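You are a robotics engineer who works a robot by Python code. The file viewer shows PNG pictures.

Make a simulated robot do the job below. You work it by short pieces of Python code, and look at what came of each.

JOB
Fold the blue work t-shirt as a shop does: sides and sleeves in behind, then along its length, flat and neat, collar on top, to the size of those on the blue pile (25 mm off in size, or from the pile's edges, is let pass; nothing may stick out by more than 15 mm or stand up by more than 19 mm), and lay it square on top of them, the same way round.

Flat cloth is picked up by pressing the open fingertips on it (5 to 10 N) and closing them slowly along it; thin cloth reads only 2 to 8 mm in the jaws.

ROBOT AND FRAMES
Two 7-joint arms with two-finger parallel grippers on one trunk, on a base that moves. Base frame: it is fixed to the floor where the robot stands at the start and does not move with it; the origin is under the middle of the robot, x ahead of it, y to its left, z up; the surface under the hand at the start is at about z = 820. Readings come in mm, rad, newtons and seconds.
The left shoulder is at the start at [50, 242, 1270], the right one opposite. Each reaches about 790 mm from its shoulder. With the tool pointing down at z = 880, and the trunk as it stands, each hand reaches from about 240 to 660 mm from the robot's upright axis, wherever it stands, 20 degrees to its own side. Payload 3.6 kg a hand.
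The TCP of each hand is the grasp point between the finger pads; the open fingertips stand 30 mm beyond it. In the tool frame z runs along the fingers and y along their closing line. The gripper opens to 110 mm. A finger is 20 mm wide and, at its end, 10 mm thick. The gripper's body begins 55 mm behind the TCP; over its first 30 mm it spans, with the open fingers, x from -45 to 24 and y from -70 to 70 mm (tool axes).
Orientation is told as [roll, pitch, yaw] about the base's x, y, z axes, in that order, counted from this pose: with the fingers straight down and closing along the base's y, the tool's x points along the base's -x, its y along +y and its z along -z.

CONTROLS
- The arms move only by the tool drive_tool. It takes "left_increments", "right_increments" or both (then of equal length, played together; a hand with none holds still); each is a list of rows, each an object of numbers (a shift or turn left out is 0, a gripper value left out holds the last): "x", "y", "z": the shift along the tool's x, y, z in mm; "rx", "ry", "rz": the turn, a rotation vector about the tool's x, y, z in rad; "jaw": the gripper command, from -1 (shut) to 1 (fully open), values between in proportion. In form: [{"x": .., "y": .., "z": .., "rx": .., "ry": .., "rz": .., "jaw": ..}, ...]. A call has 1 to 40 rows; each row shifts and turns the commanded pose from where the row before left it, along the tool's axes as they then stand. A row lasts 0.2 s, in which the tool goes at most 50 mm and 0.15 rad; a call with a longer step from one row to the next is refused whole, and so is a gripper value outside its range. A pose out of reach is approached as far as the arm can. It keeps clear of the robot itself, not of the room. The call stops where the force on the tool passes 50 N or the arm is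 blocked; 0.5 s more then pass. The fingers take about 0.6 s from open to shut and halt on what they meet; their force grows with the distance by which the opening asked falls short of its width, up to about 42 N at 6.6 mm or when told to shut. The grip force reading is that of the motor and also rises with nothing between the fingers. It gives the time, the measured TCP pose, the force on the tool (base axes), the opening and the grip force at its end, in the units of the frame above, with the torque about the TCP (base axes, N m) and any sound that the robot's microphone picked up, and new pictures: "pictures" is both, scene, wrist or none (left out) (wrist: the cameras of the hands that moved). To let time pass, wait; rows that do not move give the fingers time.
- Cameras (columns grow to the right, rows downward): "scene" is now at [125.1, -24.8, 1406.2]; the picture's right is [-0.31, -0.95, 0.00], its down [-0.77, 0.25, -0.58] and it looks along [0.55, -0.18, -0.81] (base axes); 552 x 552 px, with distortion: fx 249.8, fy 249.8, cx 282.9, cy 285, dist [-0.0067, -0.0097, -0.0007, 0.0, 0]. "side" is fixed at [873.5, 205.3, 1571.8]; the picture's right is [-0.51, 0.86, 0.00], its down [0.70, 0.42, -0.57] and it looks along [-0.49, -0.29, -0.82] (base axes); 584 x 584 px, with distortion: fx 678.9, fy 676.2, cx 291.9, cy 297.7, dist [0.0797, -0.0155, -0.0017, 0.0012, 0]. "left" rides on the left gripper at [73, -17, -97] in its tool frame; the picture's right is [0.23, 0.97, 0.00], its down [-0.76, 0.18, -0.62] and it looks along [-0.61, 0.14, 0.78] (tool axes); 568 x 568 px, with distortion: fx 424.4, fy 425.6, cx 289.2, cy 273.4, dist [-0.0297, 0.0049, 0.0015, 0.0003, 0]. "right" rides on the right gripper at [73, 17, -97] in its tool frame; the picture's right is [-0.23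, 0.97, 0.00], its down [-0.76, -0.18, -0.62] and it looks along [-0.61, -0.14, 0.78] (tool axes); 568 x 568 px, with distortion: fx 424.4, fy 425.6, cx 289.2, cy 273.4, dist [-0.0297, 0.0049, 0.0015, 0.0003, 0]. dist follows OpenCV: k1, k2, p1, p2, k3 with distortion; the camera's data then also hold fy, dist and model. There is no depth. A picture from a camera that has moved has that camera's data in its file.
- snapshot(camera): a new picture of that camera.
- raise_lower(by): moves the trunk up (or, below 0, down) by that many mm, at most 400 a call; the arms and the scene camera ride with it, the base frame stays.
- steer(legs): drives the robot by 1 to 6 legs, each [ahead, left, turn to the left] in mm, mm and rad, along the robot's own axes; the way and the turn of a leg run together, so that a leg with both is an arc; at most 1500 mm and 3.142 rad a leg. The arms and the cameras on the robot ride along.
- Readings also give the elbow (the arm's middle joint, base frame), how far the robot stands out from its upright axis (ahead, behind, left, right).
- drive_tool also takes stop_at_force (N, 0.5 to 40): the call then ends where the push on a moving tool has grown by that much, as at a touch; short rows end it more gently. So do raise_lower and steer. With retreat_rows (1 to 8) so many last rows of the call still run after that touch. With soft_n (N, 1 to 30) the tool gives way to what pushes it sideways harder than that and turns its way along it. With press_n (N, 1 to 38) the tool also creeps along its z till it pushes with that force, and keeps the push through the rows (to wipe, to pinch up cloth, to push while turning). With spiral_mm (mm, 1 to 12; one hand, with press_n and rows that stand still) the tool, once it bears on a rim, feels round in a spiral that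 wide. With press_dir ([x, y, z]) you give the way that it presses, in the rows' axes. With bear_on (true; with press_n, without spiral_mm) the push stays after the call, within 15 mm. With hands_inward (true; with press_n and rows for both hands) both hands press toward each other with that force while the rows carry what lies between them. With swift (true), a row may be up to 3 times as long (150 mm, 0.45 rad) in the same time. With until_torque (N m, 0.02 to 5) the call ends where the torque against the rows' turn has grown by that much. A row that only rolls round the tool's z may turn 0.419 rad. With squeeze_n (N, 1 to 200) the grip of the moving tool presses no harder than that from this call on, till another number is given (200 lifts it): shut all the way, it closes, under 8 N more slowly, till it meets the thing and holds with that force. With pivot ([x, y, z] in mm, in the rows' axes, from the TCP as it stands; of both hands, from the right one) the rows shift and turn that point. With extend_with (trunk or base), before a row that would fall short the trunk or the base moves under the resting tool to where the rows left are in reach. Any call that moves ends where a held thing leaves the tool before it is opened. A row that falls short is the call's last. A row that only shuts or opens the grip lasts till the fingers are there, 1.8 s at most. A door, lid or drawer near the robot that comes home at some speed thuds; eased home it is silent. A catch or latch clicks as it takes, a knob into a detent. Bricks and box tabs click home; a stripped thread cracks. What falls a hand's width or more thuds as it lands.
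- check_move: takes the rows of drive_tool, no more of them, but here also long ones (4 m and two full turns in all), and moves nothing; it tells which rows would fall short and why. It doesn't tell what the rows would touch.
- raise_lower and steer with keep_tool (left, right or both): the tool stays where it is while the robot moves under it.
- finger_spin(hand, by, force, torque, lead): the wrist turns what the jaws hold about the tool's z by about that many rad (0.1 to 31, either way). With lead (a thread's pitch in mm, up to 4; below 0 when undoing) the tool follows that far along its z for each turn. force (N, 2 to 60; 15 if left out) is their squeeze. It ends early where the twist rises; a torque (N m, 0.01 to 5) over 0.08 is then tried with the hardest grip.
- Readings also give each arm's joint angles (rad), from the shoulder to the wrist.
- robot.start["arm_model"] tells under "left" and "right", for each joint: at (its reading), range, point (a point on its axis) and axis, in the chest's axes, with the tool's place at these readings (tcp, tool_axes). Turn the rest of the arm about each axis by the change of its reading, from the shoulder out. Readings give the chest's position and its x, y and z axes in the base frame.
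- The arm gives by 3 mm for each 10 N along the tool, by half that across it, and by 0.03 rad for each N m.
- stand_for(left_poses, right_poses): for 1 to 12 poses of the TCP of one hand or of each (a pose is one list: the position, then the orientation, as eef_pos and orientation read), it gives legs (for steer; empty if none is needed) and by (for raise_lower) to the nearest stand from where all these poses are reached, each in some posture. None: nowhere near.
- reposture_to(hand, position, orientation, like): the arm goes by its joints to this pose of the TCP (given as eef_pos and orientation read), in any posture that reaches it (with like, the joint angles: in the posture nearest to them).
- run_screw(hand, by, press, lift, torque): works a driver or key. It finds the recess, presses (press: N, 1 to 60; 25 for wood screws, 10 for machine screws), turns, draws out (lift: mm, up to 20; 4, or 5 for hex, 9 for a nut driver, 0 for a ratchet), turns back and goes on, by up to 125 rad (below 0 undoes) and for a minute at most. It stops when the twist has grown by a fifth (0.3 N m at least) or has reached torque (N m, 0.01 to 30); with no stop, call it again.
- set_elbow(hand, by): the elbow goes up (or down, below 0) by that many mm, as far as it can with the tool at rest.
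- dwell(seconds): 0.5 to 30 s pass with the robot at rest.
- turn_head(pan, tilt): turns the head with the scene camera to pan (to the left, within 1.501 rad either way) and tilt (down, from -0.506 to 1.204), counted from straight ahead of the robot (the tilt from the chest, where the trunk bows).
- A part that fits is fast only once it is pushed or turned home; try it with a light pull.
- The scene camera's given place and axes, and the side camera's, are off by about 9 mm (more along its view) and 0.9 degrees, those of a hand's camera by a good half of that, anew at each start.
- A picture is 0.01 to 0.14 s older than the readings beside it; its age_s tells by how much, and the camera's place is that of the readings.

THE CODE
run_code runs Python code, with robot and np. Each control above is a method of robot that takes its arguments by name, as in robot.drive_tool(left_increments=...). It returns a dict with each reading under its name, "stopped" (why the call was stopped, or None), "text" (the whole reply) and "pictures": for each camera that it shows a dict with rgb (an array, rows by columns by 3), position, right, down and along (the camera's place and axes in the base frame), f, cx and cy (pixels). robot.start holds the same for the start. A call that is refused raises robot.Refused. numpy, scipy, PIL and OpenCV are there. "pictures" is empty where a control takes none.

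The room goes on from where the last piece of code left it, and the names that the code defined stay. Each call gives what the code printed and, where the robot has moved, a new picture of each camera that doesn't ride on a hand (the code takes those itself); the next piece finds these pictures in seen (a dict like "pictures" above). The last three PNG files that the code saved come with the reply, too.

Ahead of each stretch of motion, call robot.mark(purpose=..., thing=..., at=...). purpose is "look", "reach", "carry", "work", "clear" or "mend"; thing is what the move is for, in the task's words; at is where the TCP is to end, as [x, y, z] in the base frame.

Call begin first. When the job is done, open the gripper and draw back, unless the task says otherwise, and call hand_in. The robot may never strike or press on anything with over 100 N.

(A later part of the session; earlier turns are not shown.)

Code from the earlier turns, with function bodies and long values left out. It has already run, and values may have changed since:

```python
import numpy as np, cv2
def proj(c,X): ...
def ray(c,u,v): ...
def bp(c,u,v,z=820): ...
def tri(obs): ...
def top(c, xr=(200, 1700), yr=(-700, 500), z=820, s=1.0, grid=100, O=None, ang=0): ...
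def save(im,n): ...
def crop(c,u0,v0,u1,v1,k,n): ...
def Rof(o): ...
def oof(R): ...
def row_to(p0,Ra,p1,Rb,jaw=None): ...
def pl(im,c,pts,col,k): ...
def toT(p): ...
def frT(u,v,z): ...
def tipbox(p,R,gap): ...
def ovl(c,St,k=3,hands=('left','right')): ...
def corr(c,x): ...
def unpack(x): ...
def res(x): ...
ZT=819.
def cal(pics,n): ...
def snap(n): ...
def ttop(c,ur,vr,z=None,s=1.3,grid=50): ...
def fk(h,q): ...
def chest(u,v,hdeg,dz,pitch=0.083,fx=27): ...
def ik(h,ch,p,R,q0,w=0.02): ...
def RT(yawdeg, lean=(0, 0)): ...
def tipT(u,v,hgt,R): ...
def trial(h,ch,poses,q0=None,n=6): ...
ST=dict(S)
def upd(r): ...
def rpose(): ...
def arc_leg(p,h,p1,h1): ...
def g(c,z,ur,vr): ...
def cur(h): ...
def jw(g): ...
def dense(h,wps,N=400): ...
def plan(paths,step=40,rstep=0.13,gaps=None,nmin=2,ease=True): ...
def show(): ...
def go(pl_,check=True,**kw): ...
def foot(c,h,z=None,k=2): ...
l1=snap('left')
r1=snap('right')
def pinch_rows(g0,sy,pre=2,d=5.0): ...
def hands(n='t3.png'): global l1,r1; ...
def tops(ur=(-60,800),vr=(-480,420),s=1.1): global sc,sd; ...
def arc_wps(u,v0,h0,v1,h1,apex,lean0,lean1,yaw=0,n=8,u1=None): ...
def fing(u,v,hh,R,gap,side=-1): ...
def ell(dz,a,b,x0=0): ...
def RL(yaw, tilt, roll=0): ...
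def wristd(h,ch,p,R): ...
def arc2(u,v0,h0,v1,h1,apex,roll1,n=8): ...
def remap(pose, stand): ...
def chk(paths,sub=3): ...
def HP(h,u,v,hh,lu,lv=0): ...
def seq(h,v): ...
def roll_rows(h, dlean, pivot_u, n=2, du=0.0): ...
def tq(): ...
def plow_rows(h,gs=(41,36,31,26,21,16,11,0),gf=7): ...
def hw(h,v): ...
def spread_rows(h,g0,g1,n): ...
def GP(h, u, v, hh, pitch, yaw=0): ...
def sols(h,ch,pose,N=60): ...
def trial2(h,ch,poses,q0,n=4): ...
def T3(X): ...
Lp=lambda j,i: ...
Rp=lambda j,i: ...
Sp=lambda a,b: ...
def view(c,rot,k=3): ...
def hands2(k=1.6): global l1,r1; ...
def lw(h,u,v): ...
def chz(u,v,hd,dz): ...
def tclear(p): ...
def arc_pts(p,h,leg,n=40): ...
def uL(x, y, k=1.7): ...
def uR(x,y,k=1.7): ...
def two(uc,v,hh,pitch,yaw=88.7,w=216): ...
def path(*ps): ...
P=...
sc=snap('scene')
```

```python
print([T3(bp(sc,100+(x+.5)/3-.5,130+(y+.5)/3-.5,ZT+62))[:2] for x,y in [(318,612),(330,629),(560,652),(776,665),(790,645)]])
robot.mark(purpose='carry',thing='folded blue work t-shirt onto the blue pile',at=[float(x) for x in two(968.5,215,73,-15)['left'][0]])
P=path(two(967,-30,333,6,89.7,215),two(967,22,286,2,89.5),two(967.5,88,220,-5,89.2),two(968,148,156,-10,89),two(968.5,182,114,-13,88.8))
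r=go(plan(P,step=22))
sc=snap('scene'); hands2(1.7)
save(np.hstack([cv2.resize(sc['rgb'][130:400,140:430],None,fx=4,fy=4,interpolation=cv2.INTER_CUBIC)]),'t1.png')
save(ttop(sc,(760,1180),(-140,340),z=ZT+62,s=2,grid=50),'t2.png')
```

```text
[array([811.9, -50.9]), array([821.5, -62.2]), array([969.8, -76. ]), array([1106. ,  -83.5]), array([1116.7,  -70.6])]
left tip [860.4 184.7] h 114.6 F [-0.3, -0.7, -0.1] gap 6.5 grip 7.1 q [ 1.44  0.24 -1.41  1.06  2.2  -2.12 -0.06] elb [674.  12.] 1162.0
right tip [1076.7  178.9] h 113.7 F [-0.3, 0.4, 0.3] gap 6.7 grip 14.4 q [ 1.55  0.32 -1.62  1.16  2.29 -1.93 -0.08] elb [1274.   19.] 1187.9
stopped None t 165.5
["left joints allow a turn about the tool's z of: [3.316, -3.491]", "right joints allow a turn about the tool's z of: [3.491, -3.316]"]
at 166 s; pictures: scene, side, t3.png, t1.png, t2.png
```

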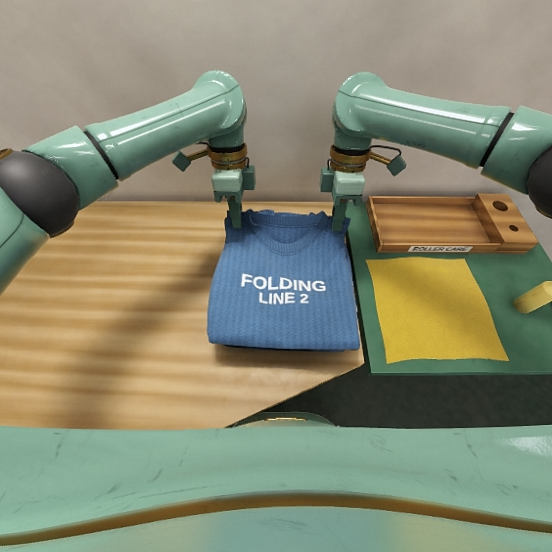

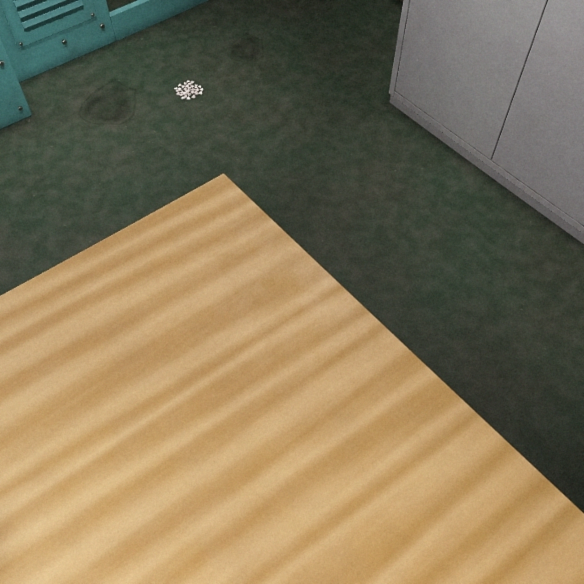

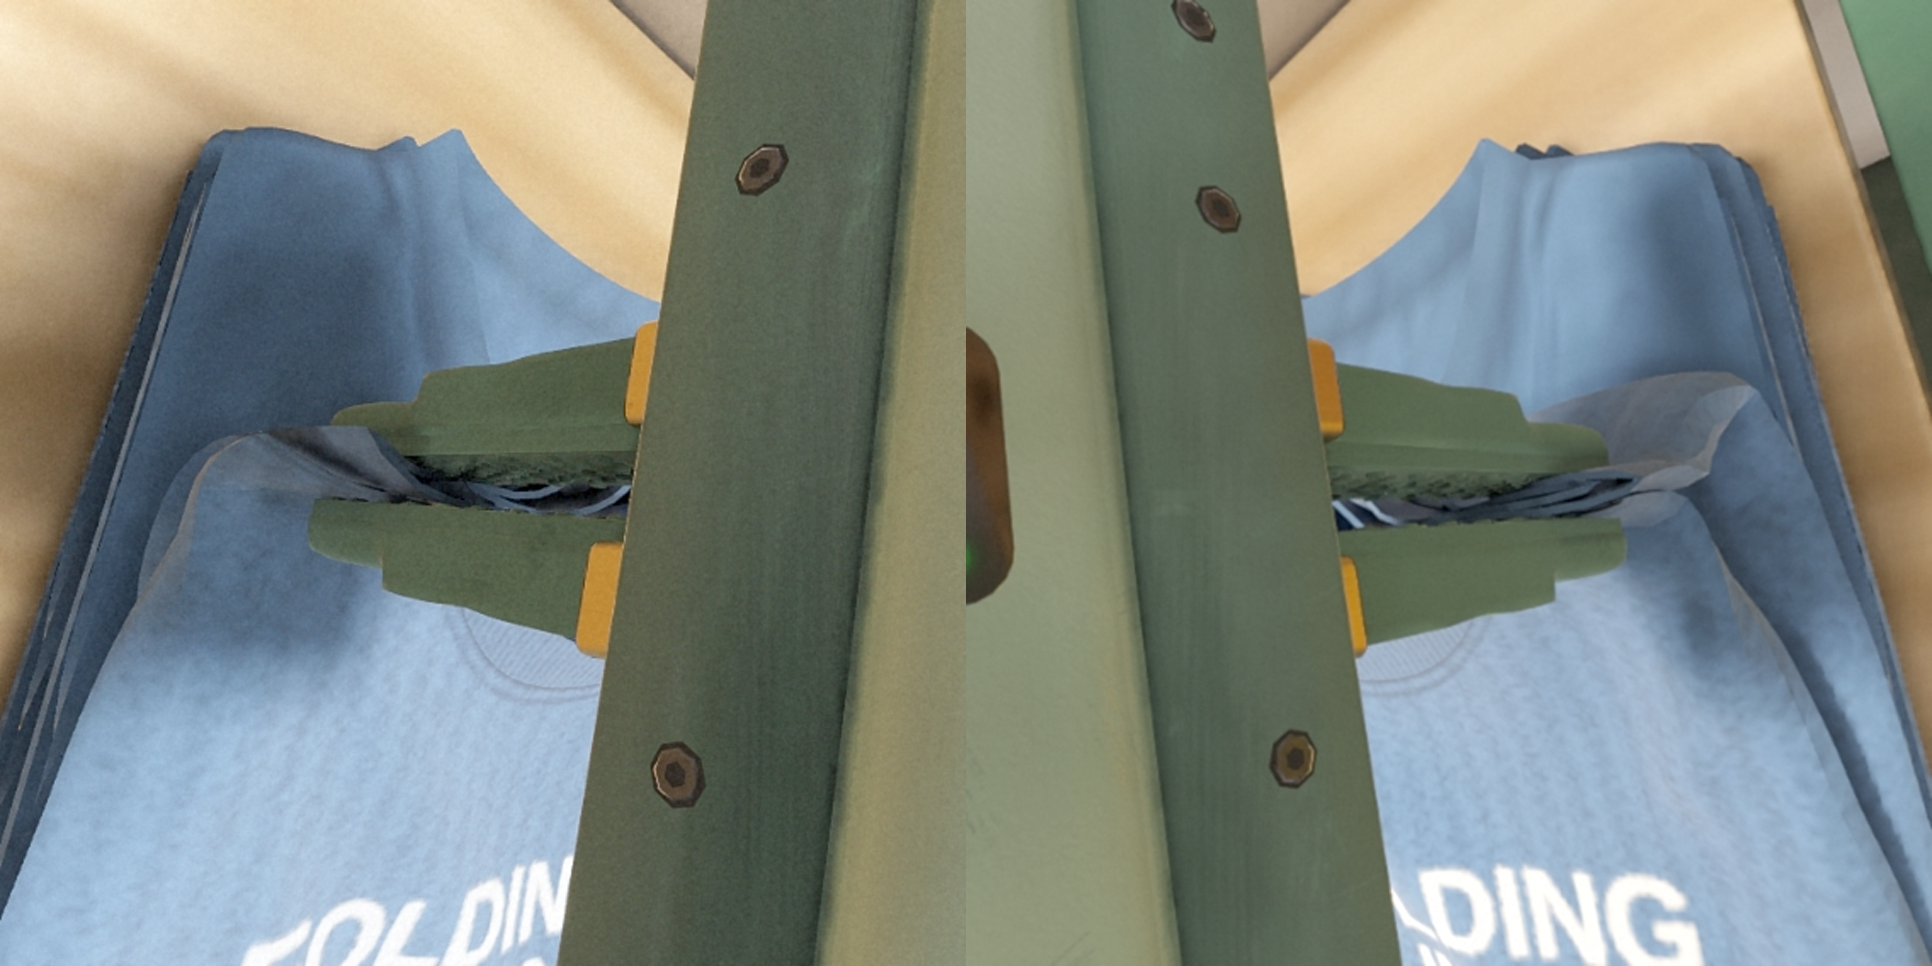

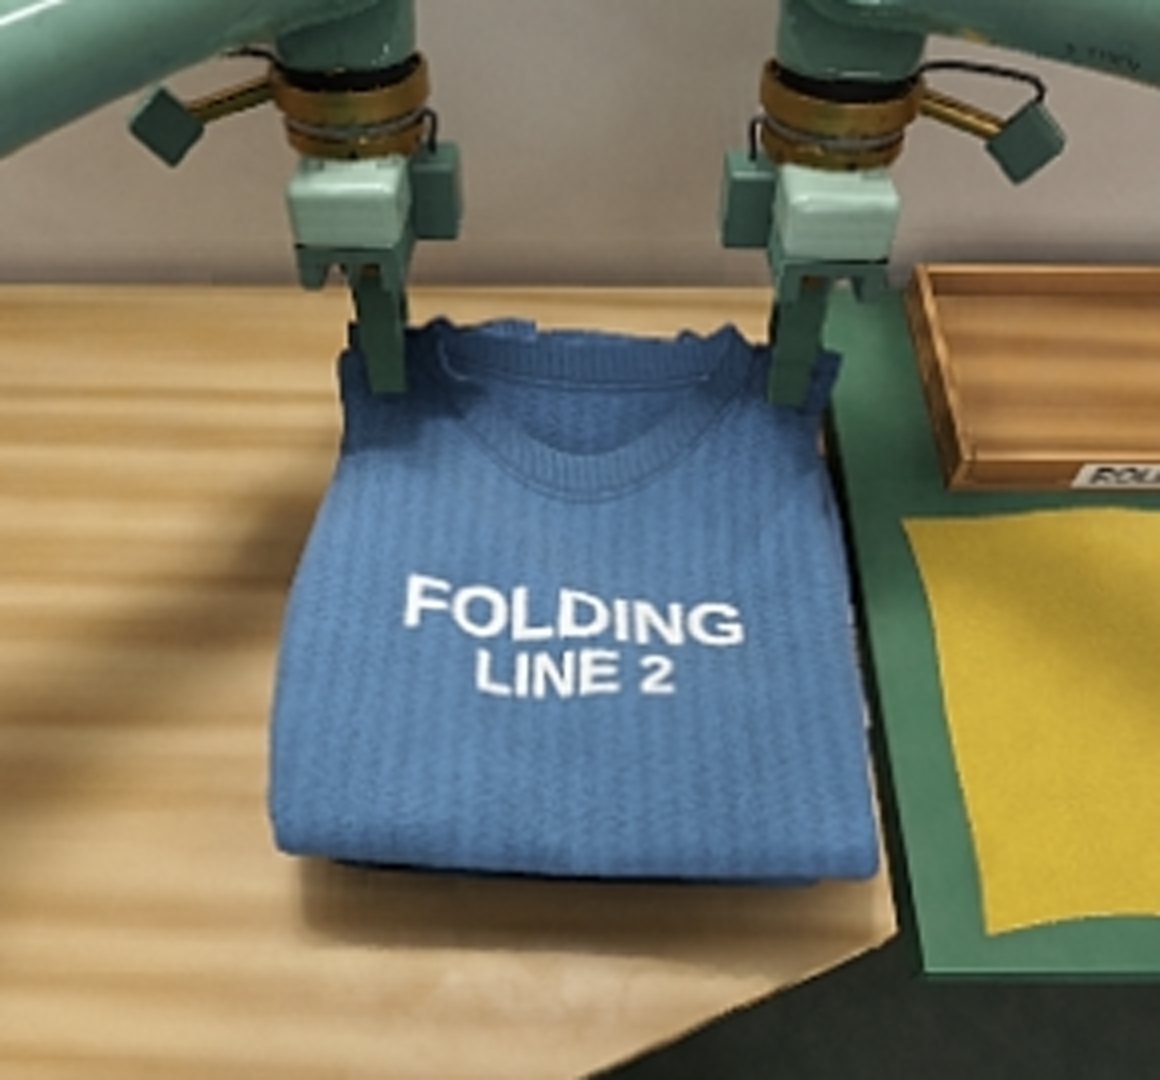

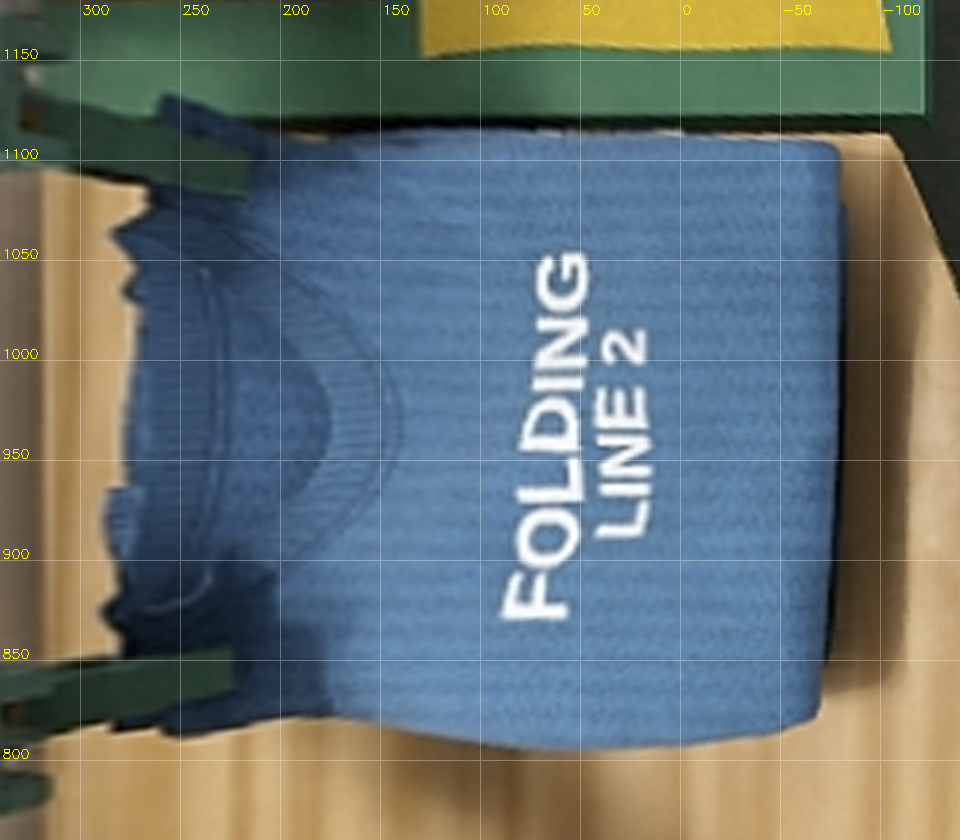

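```python
print(chk(path(two(968.5,216,73,-14))))
robot.mark(purpose='carry',thing='folded blue work t-shirt onto the blue pile',at=[float(x) for x in two(968.5,216,73,-14)['left'][0]])
r=go(plan(path(two(968.5,203,94,-14),two(968.5,216,73,-14)),step=12))
sc=snap('scene'); hands2(1.7)
save(np.hstack([cv2.resize(sc['rgb'][130:400,140:430],None,fx=4,fy=4,interpolation=cv2.INTER_CUBIC)]),'t1.png')
save(np.hstack([ttop(c,(760,1180),(-140,340),z=ZT+68,s=1.4,grid=50) for c in (sc,l1,r1)]),'t2.png')
```

```text
every row is in reach
left tip [860.4 218. ] h 74.3 F [-0.3, -0.9, 2.1] gap 7.2 grip 10.4 q [ 1.4   0.03 -1.36  0.6   2.06 -2.05 -0.36] elb [737.  13.] 1150.1
right tip [1076.9  212.9] h 73.8 F [0.0, -0.8, 3.5] gap 7.0 grip 15.3 q [ 1.47  0.15 -1.59  0.75  2.23 -1.93 -0.3 ] elb [1220.   21.] 1163.0
stopped None t 168.0
["left joints allow a turn about the tool's z of: [2.618, -3.491]", "right joints allow a turn about the tool's z of: [3.491, -2.793]"]
at 169 s; pictures: scene, side, t3.png, t1.png
```

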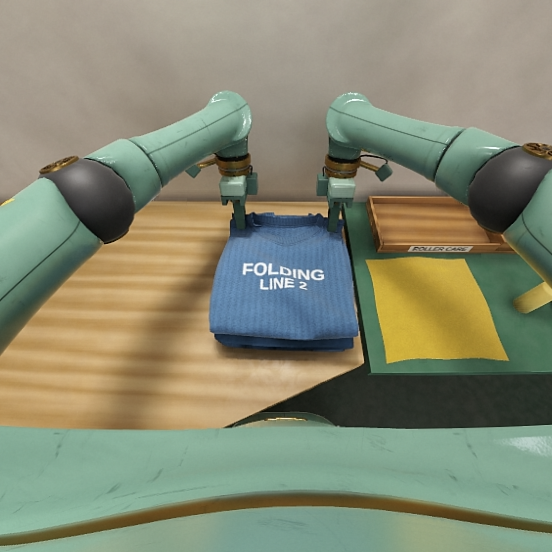

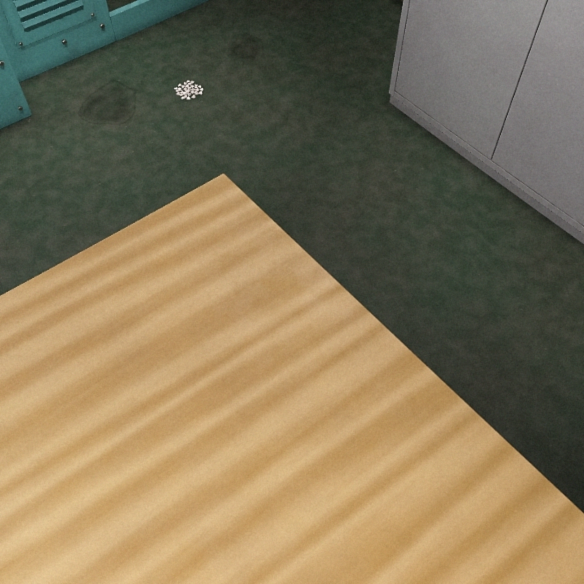

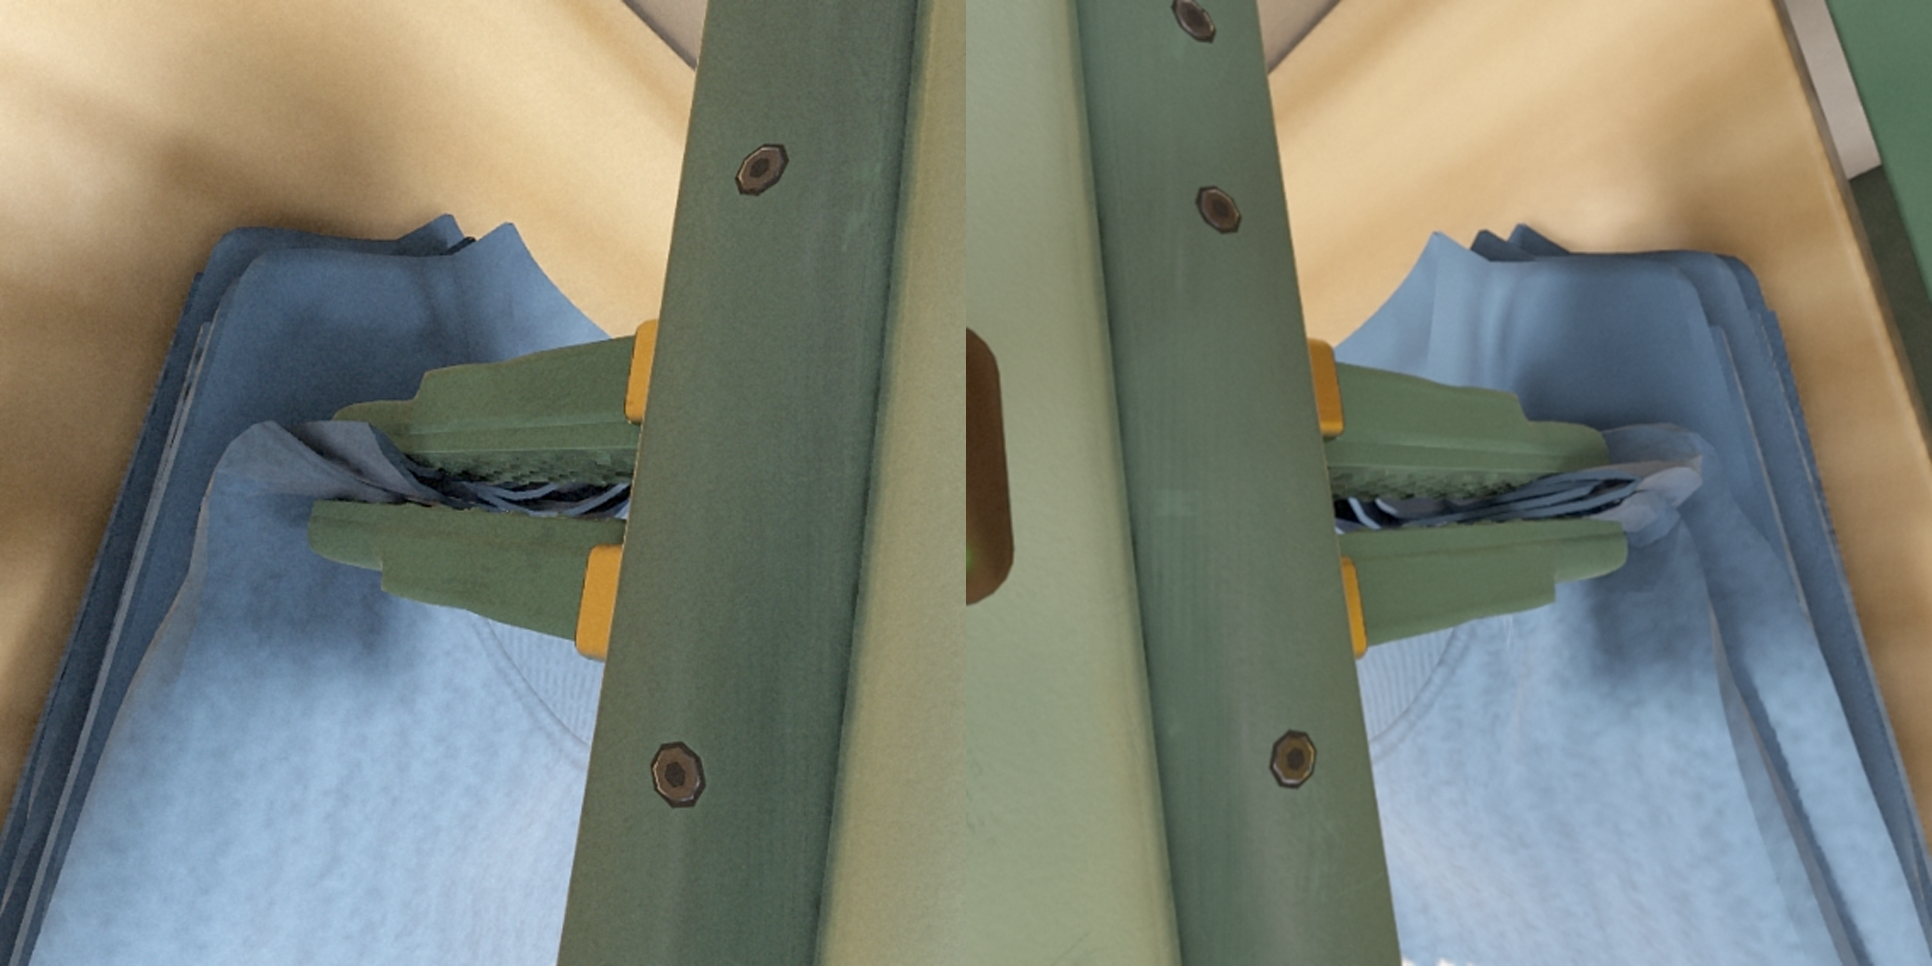

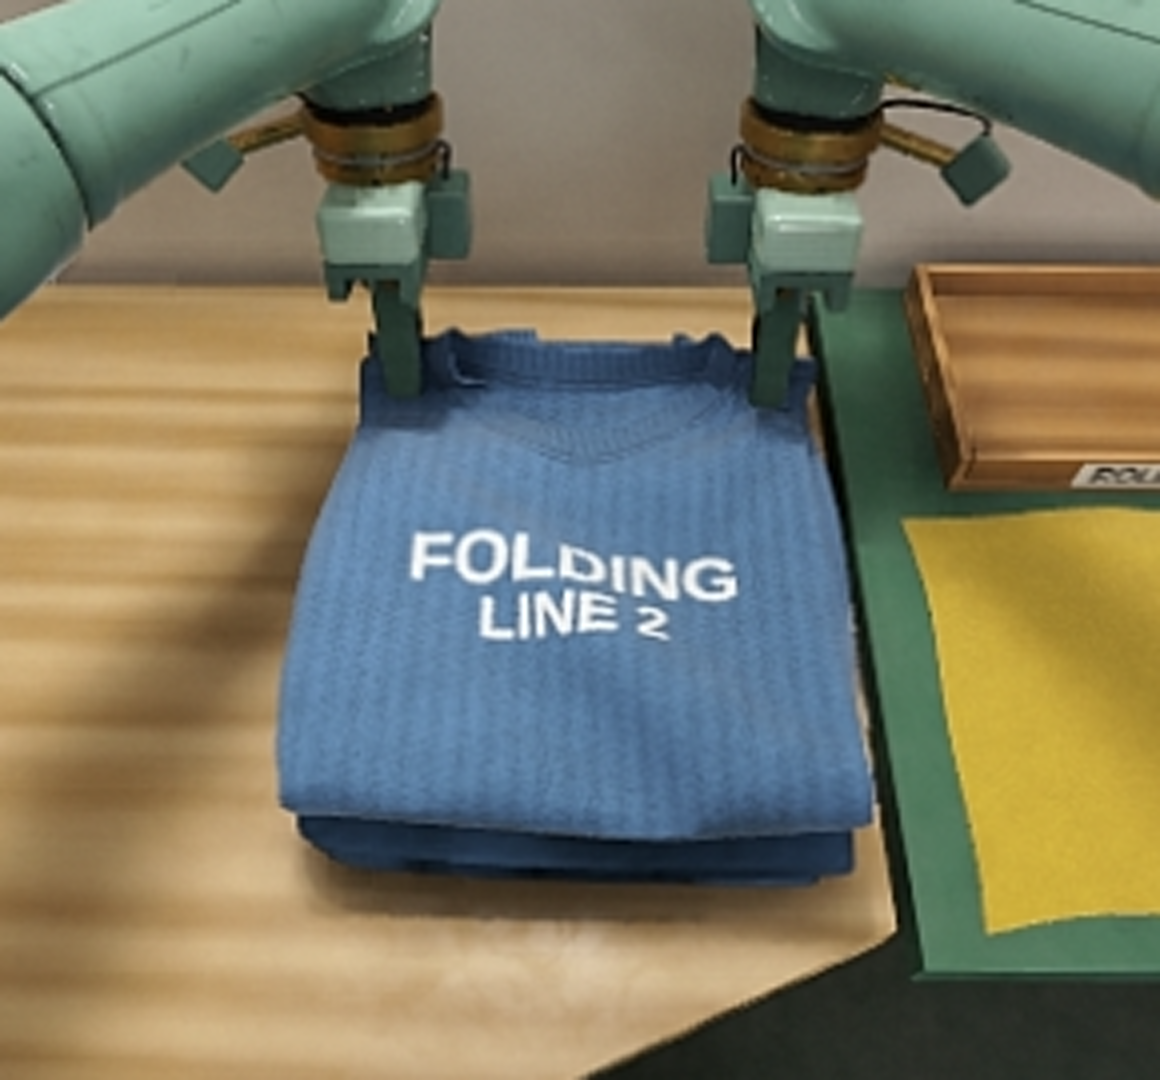

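View /workdir/runs/start0/t2.png

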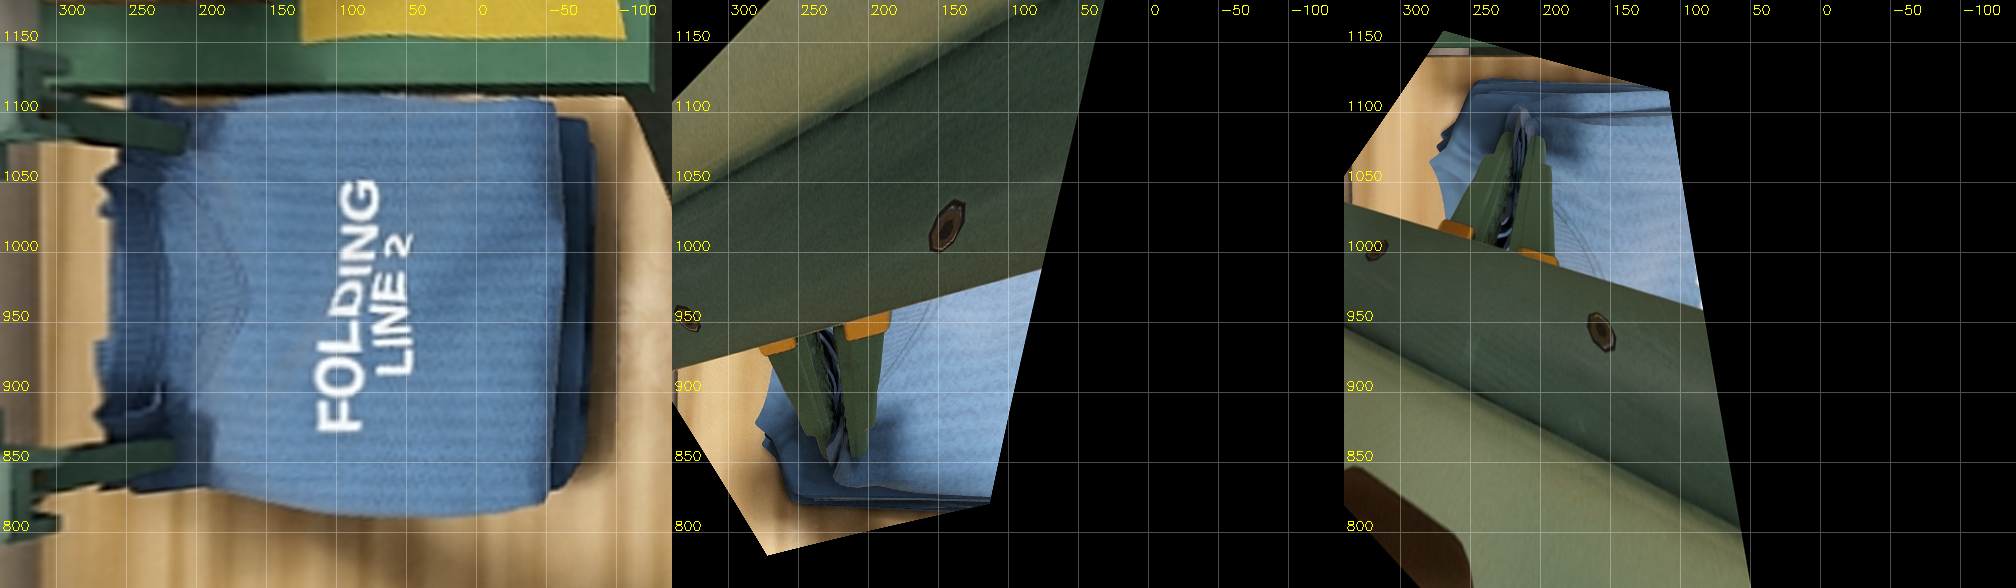

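```python
robot.mark(purpose='clear',thing='folded blue work t-shirt',at=[float(x) for x in two(968.5,240,76,-4)['left'][0]])
P=path(two(968.5,240,76,-4))
pl=plan(P,step=6,nmin=6,ease=False)
for h in('left','right'):
    rows=pl[h+'_increments']; n=len(rows)
    for i,rw in enumerate(rows): rw['jaw']=jw(min(50,7+ (50-7)*(i+2)/n))
print(n)
r=go(pl)
sc=snap('scene'); hands2(1.7)
save(np.hstack([cv2.resize(sc['rgb'][130:400,140:430],None,fx=4,fy=4,interpolation=cv2.INTER_CUBIC)]),'t1.png')
```

```text
6
left tip [860.3 243.7] h 74.8 F [-0.3, -0.1, -0.1] gap 50.2 grip 0.1 q [ 1.4   0.11 -1.38  0.78  1.89 -1.87 -0.36] elb [713.  13.] 1148.0
right tip [1076.1  238.6] h 75.1 F [-0.4, -0.2, 0.1] gap 49.9 grip 0.3 q [ 1.48  0.21 -1.59  0.91  2.03 -1.74 -0.3 ] elb [1241.   21.] 1166.0
stopped None t 170.3
["left joints allow a turn about the tool's z of: [2.618, -3.491]", "right joints allow a turn about the tool's z of: [3.665, -2.793]"]
at 170 s; pictures: scene, side, t3.png, t1.png
```

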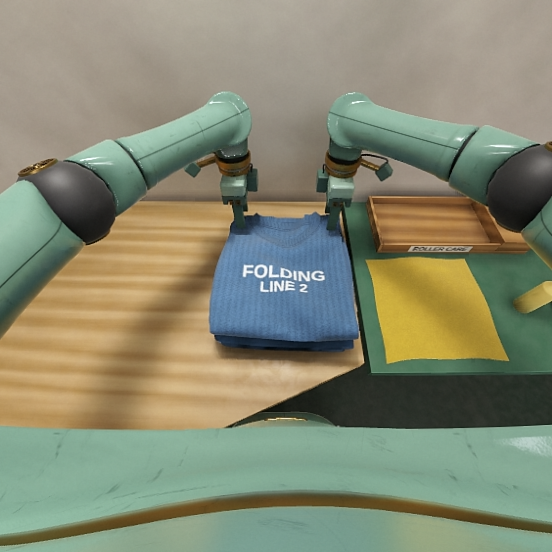

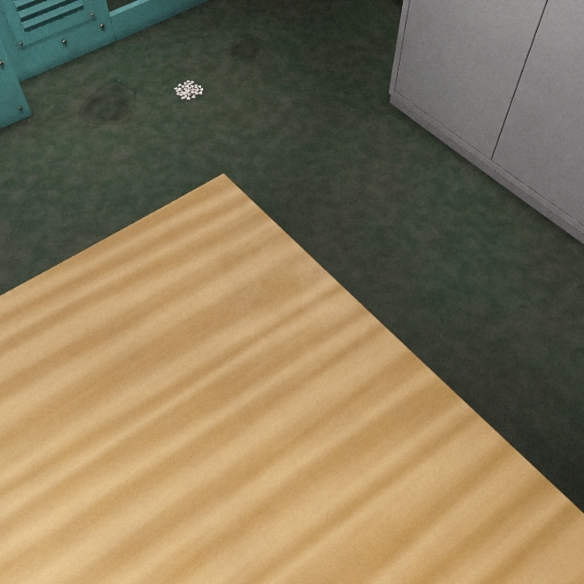

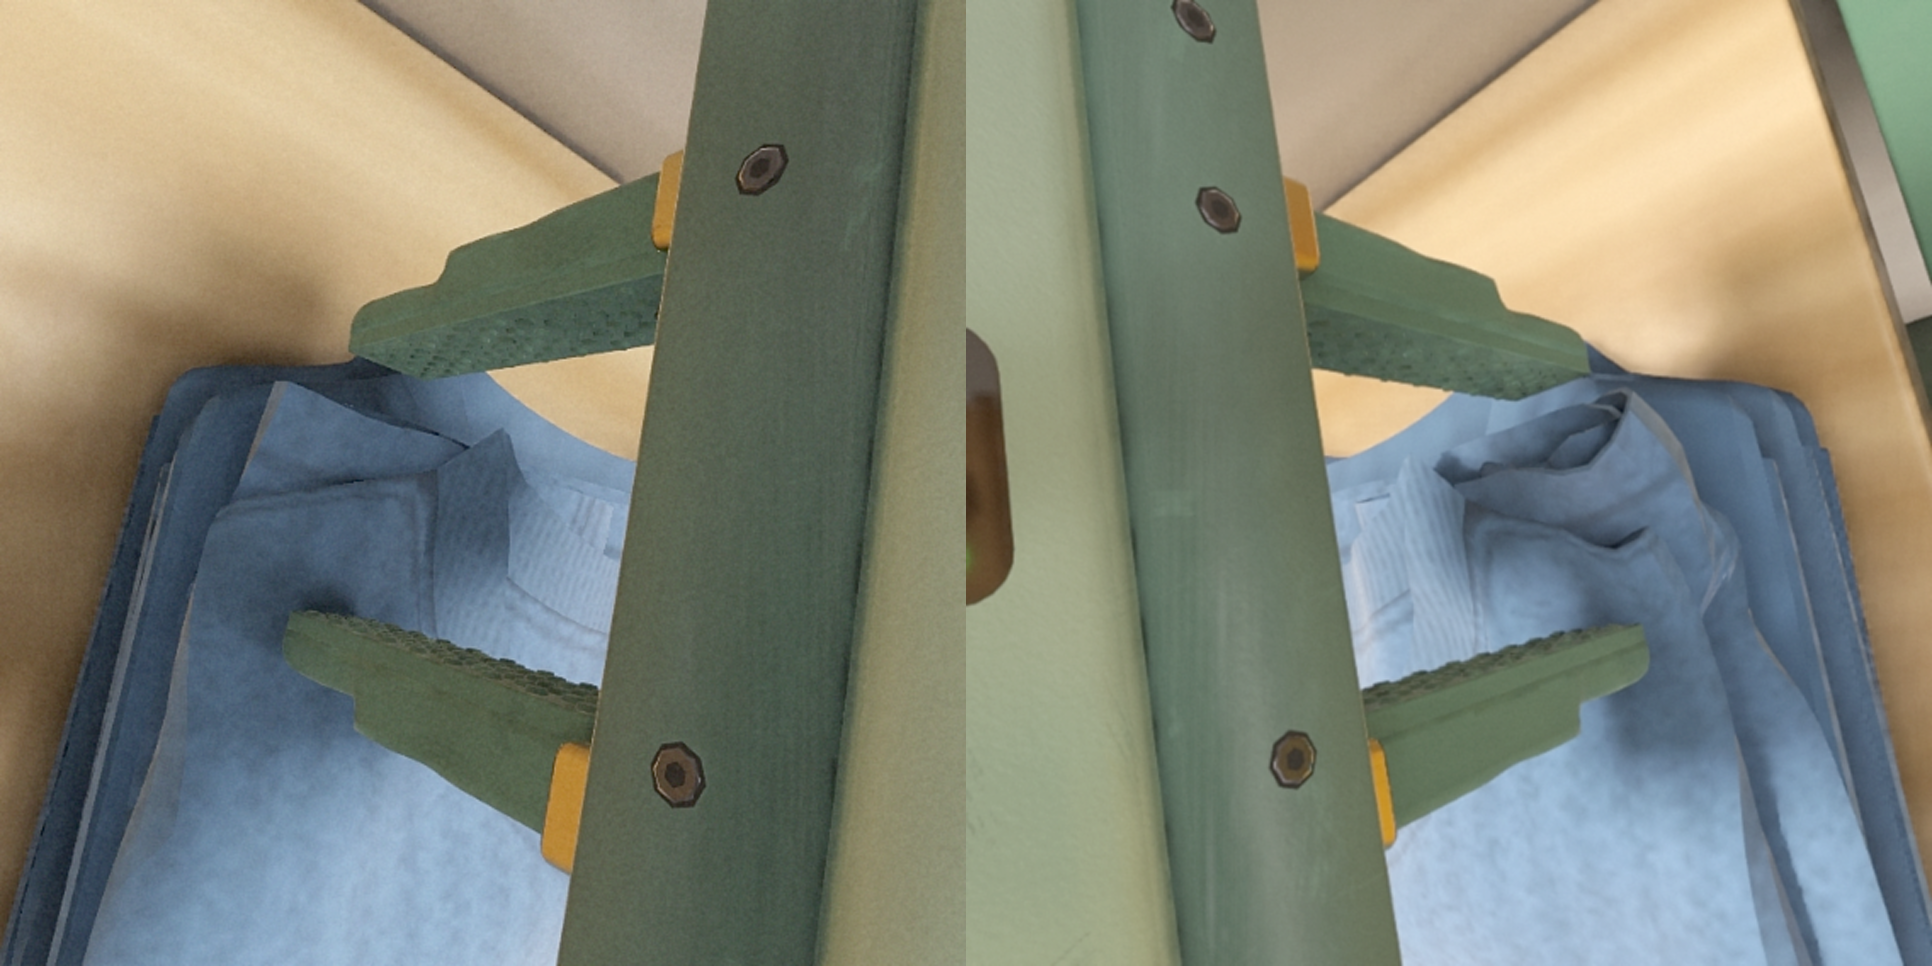

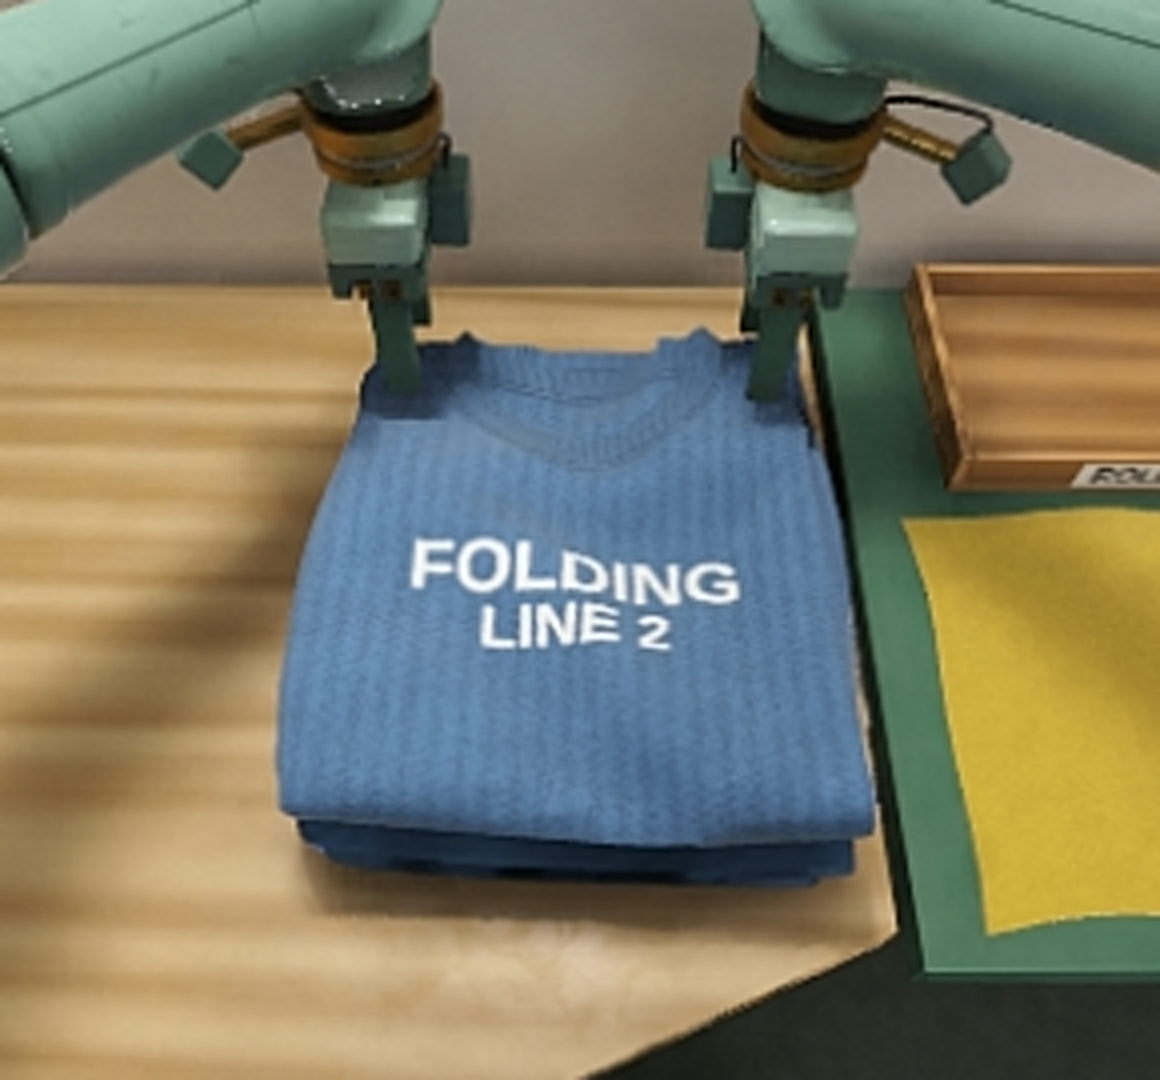

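```python
def uS(x,y): return (140+(x+.5)/4-.5,130+(y+.5)/4-.5)
for nm,o in [('tipL',[(l1,*uL(505,428)),(sc,*uS(466,331))]),('tipR',[(r1,*uR(1410,458)),(sc,*uS(703,327))])]:
    X,e=tri(o); print(nm,T3(X),e)
for hh in (56,66,76):
    print(hh,'L',[T3(bp(l1,*uL(*q),ZT+hh))[:2] for q in [(280,381),(215,520),(436,470),(505,428),(180,700),(85,950)]])
    print(hh,'R',[T3(bp(r1,*uR(*q),ZT+hh))[:2] for q in [(1625,391),(1738,545),(1645,535),(1410,458),(1750,615),(1900,950),(1770,950)]])
ql,qr,qs=l1,r1,sc
crop(sc,215,195,365,265,10,'t5.png')
```

```text
tipL [893.2 264.1  74. ] [array([0.2, 0.3]), array([-0.,  0.])]
tipR [1042.5  259.3   82.6] [array([-0.7,  1.4]), array([0.1, 0.2])]
56 L [array([845.5, 261.8]), array([838.8, 230.8]), array([889.3, 252.1]), array([908.1, 267.4]), array([840.1, 194.3]), array([832.8, 145.9])]
56 R [array([1086. ,  261.4]), array([1101. ,  223.1]), array([1081.7,  229.4]), array([1019.7,  264.8]), array([1099.6,  208.7]), array([1110.8,  142.6]), array([1085.6,  139.5])]
66 L [array([841.5, 260.2]), array([835.3, 231.4]), array([882.3, 251.2]), array([899.8, 265.5]), array([836.5, 197.5]), array([829.7, 152.4])]
66 R [array([1090.3,  259.4]), array([1104.4,  223.6]), array([1086.4,  229.5]), array([1028.5,  262.5]), array([1103.1,  210.2]), array([1113.5,  148.6]), array([1089.9,  145.7])]
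76 L [array([837.5, 258.7]), array([831.8, 232. ]), array([875.3, 250.4]), array([891.4, 263.6]), array([832.9, 200.6]), array([826.5, 158.8])]
76 R [array([1094.6,  257.4]), array([1107.7,  224.2]), array([1091. ,  229.6]), array([1037.3,  260.3]), array([1106.5,  211.7]), array([1116.1,  154.5]), array([1094.3,  151.8])]
at 170 s; pictures: t5.png
```

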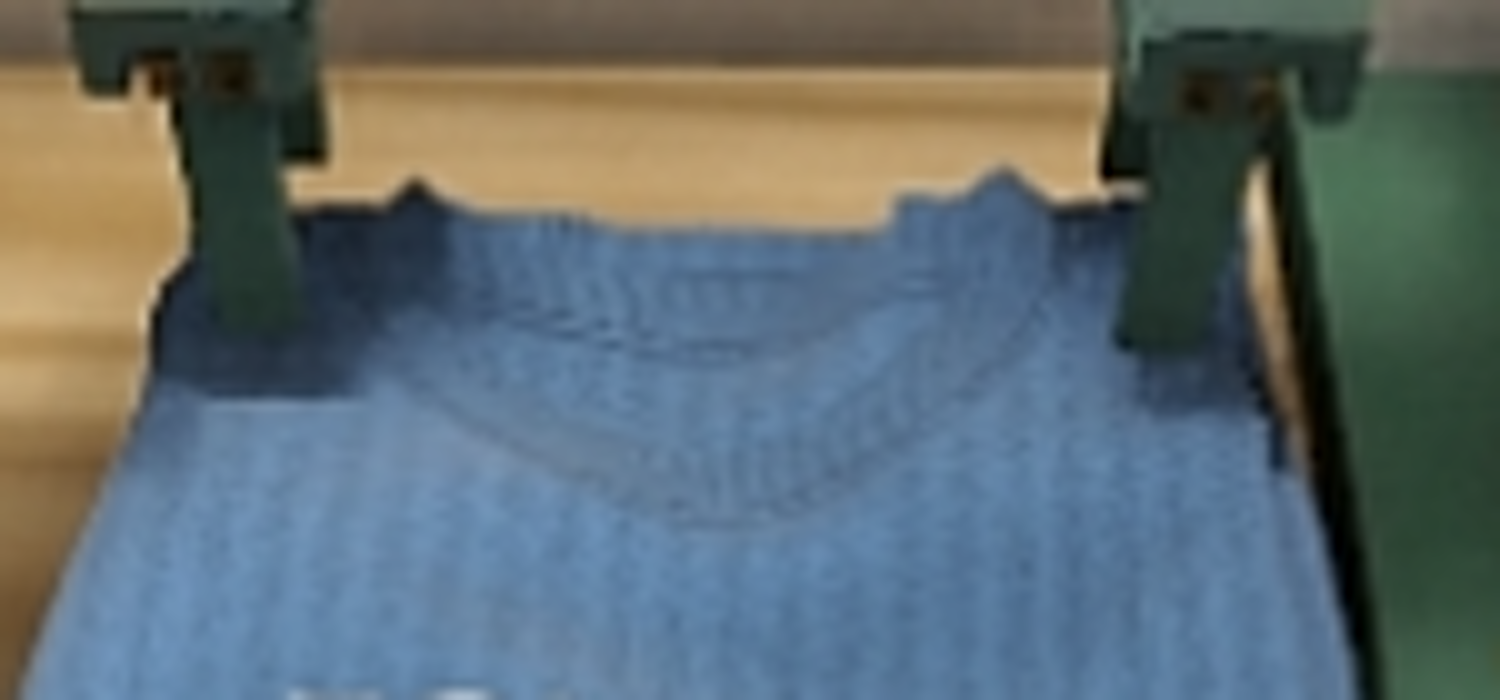

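```python
robot.mark(purpose='clear',thing='folded blue work t-shirt',at=[float(x) for x in two(968.5,80,270,0,w=250)['left'][0]])
P=path(two(968.5,243,105,-2),two(968.5,190,190,0,w=228),two(968.5,80,270,0,w=250))
r=go(plan(P,step=35,gaps=dict(left=110,right=110)))
sc=snap('scene'); hands2(1.7)
save(np.hstack([cv2.resize(sc['rgb'][130:400,140:430],None,fx=4,fy=4,interpolation=cv2.INTER_CUBIC)]),'t1.png')
```

```text
left tip [842.7  82.4] h 269.5 F [-0.2, -0.1, -0.1] gap 109.9 grip 0.1 q [ 1.81  0.58 -1.47  1.9   2.44 -2.09  0.43] elb [573. -17.] 1268.0
right tip [1092.9   77.2] h 270.1 F [0.0, 0.2, -0.1] gap 109.9 grip 0.2 q [ 1.95  0.63 -1.63  1.95  2.43 -1.93  0.4 ] elb [1365.  -24.] 1299.0
stopped None t 172.8
["left joints allow a turn about the tool's z of: [4.014, -3.491]", "right joints allow a turn about the tool's z of: [3.316, -4.014]"]
at 173 s; pictures: scene, side, t3.png, t1.png
```

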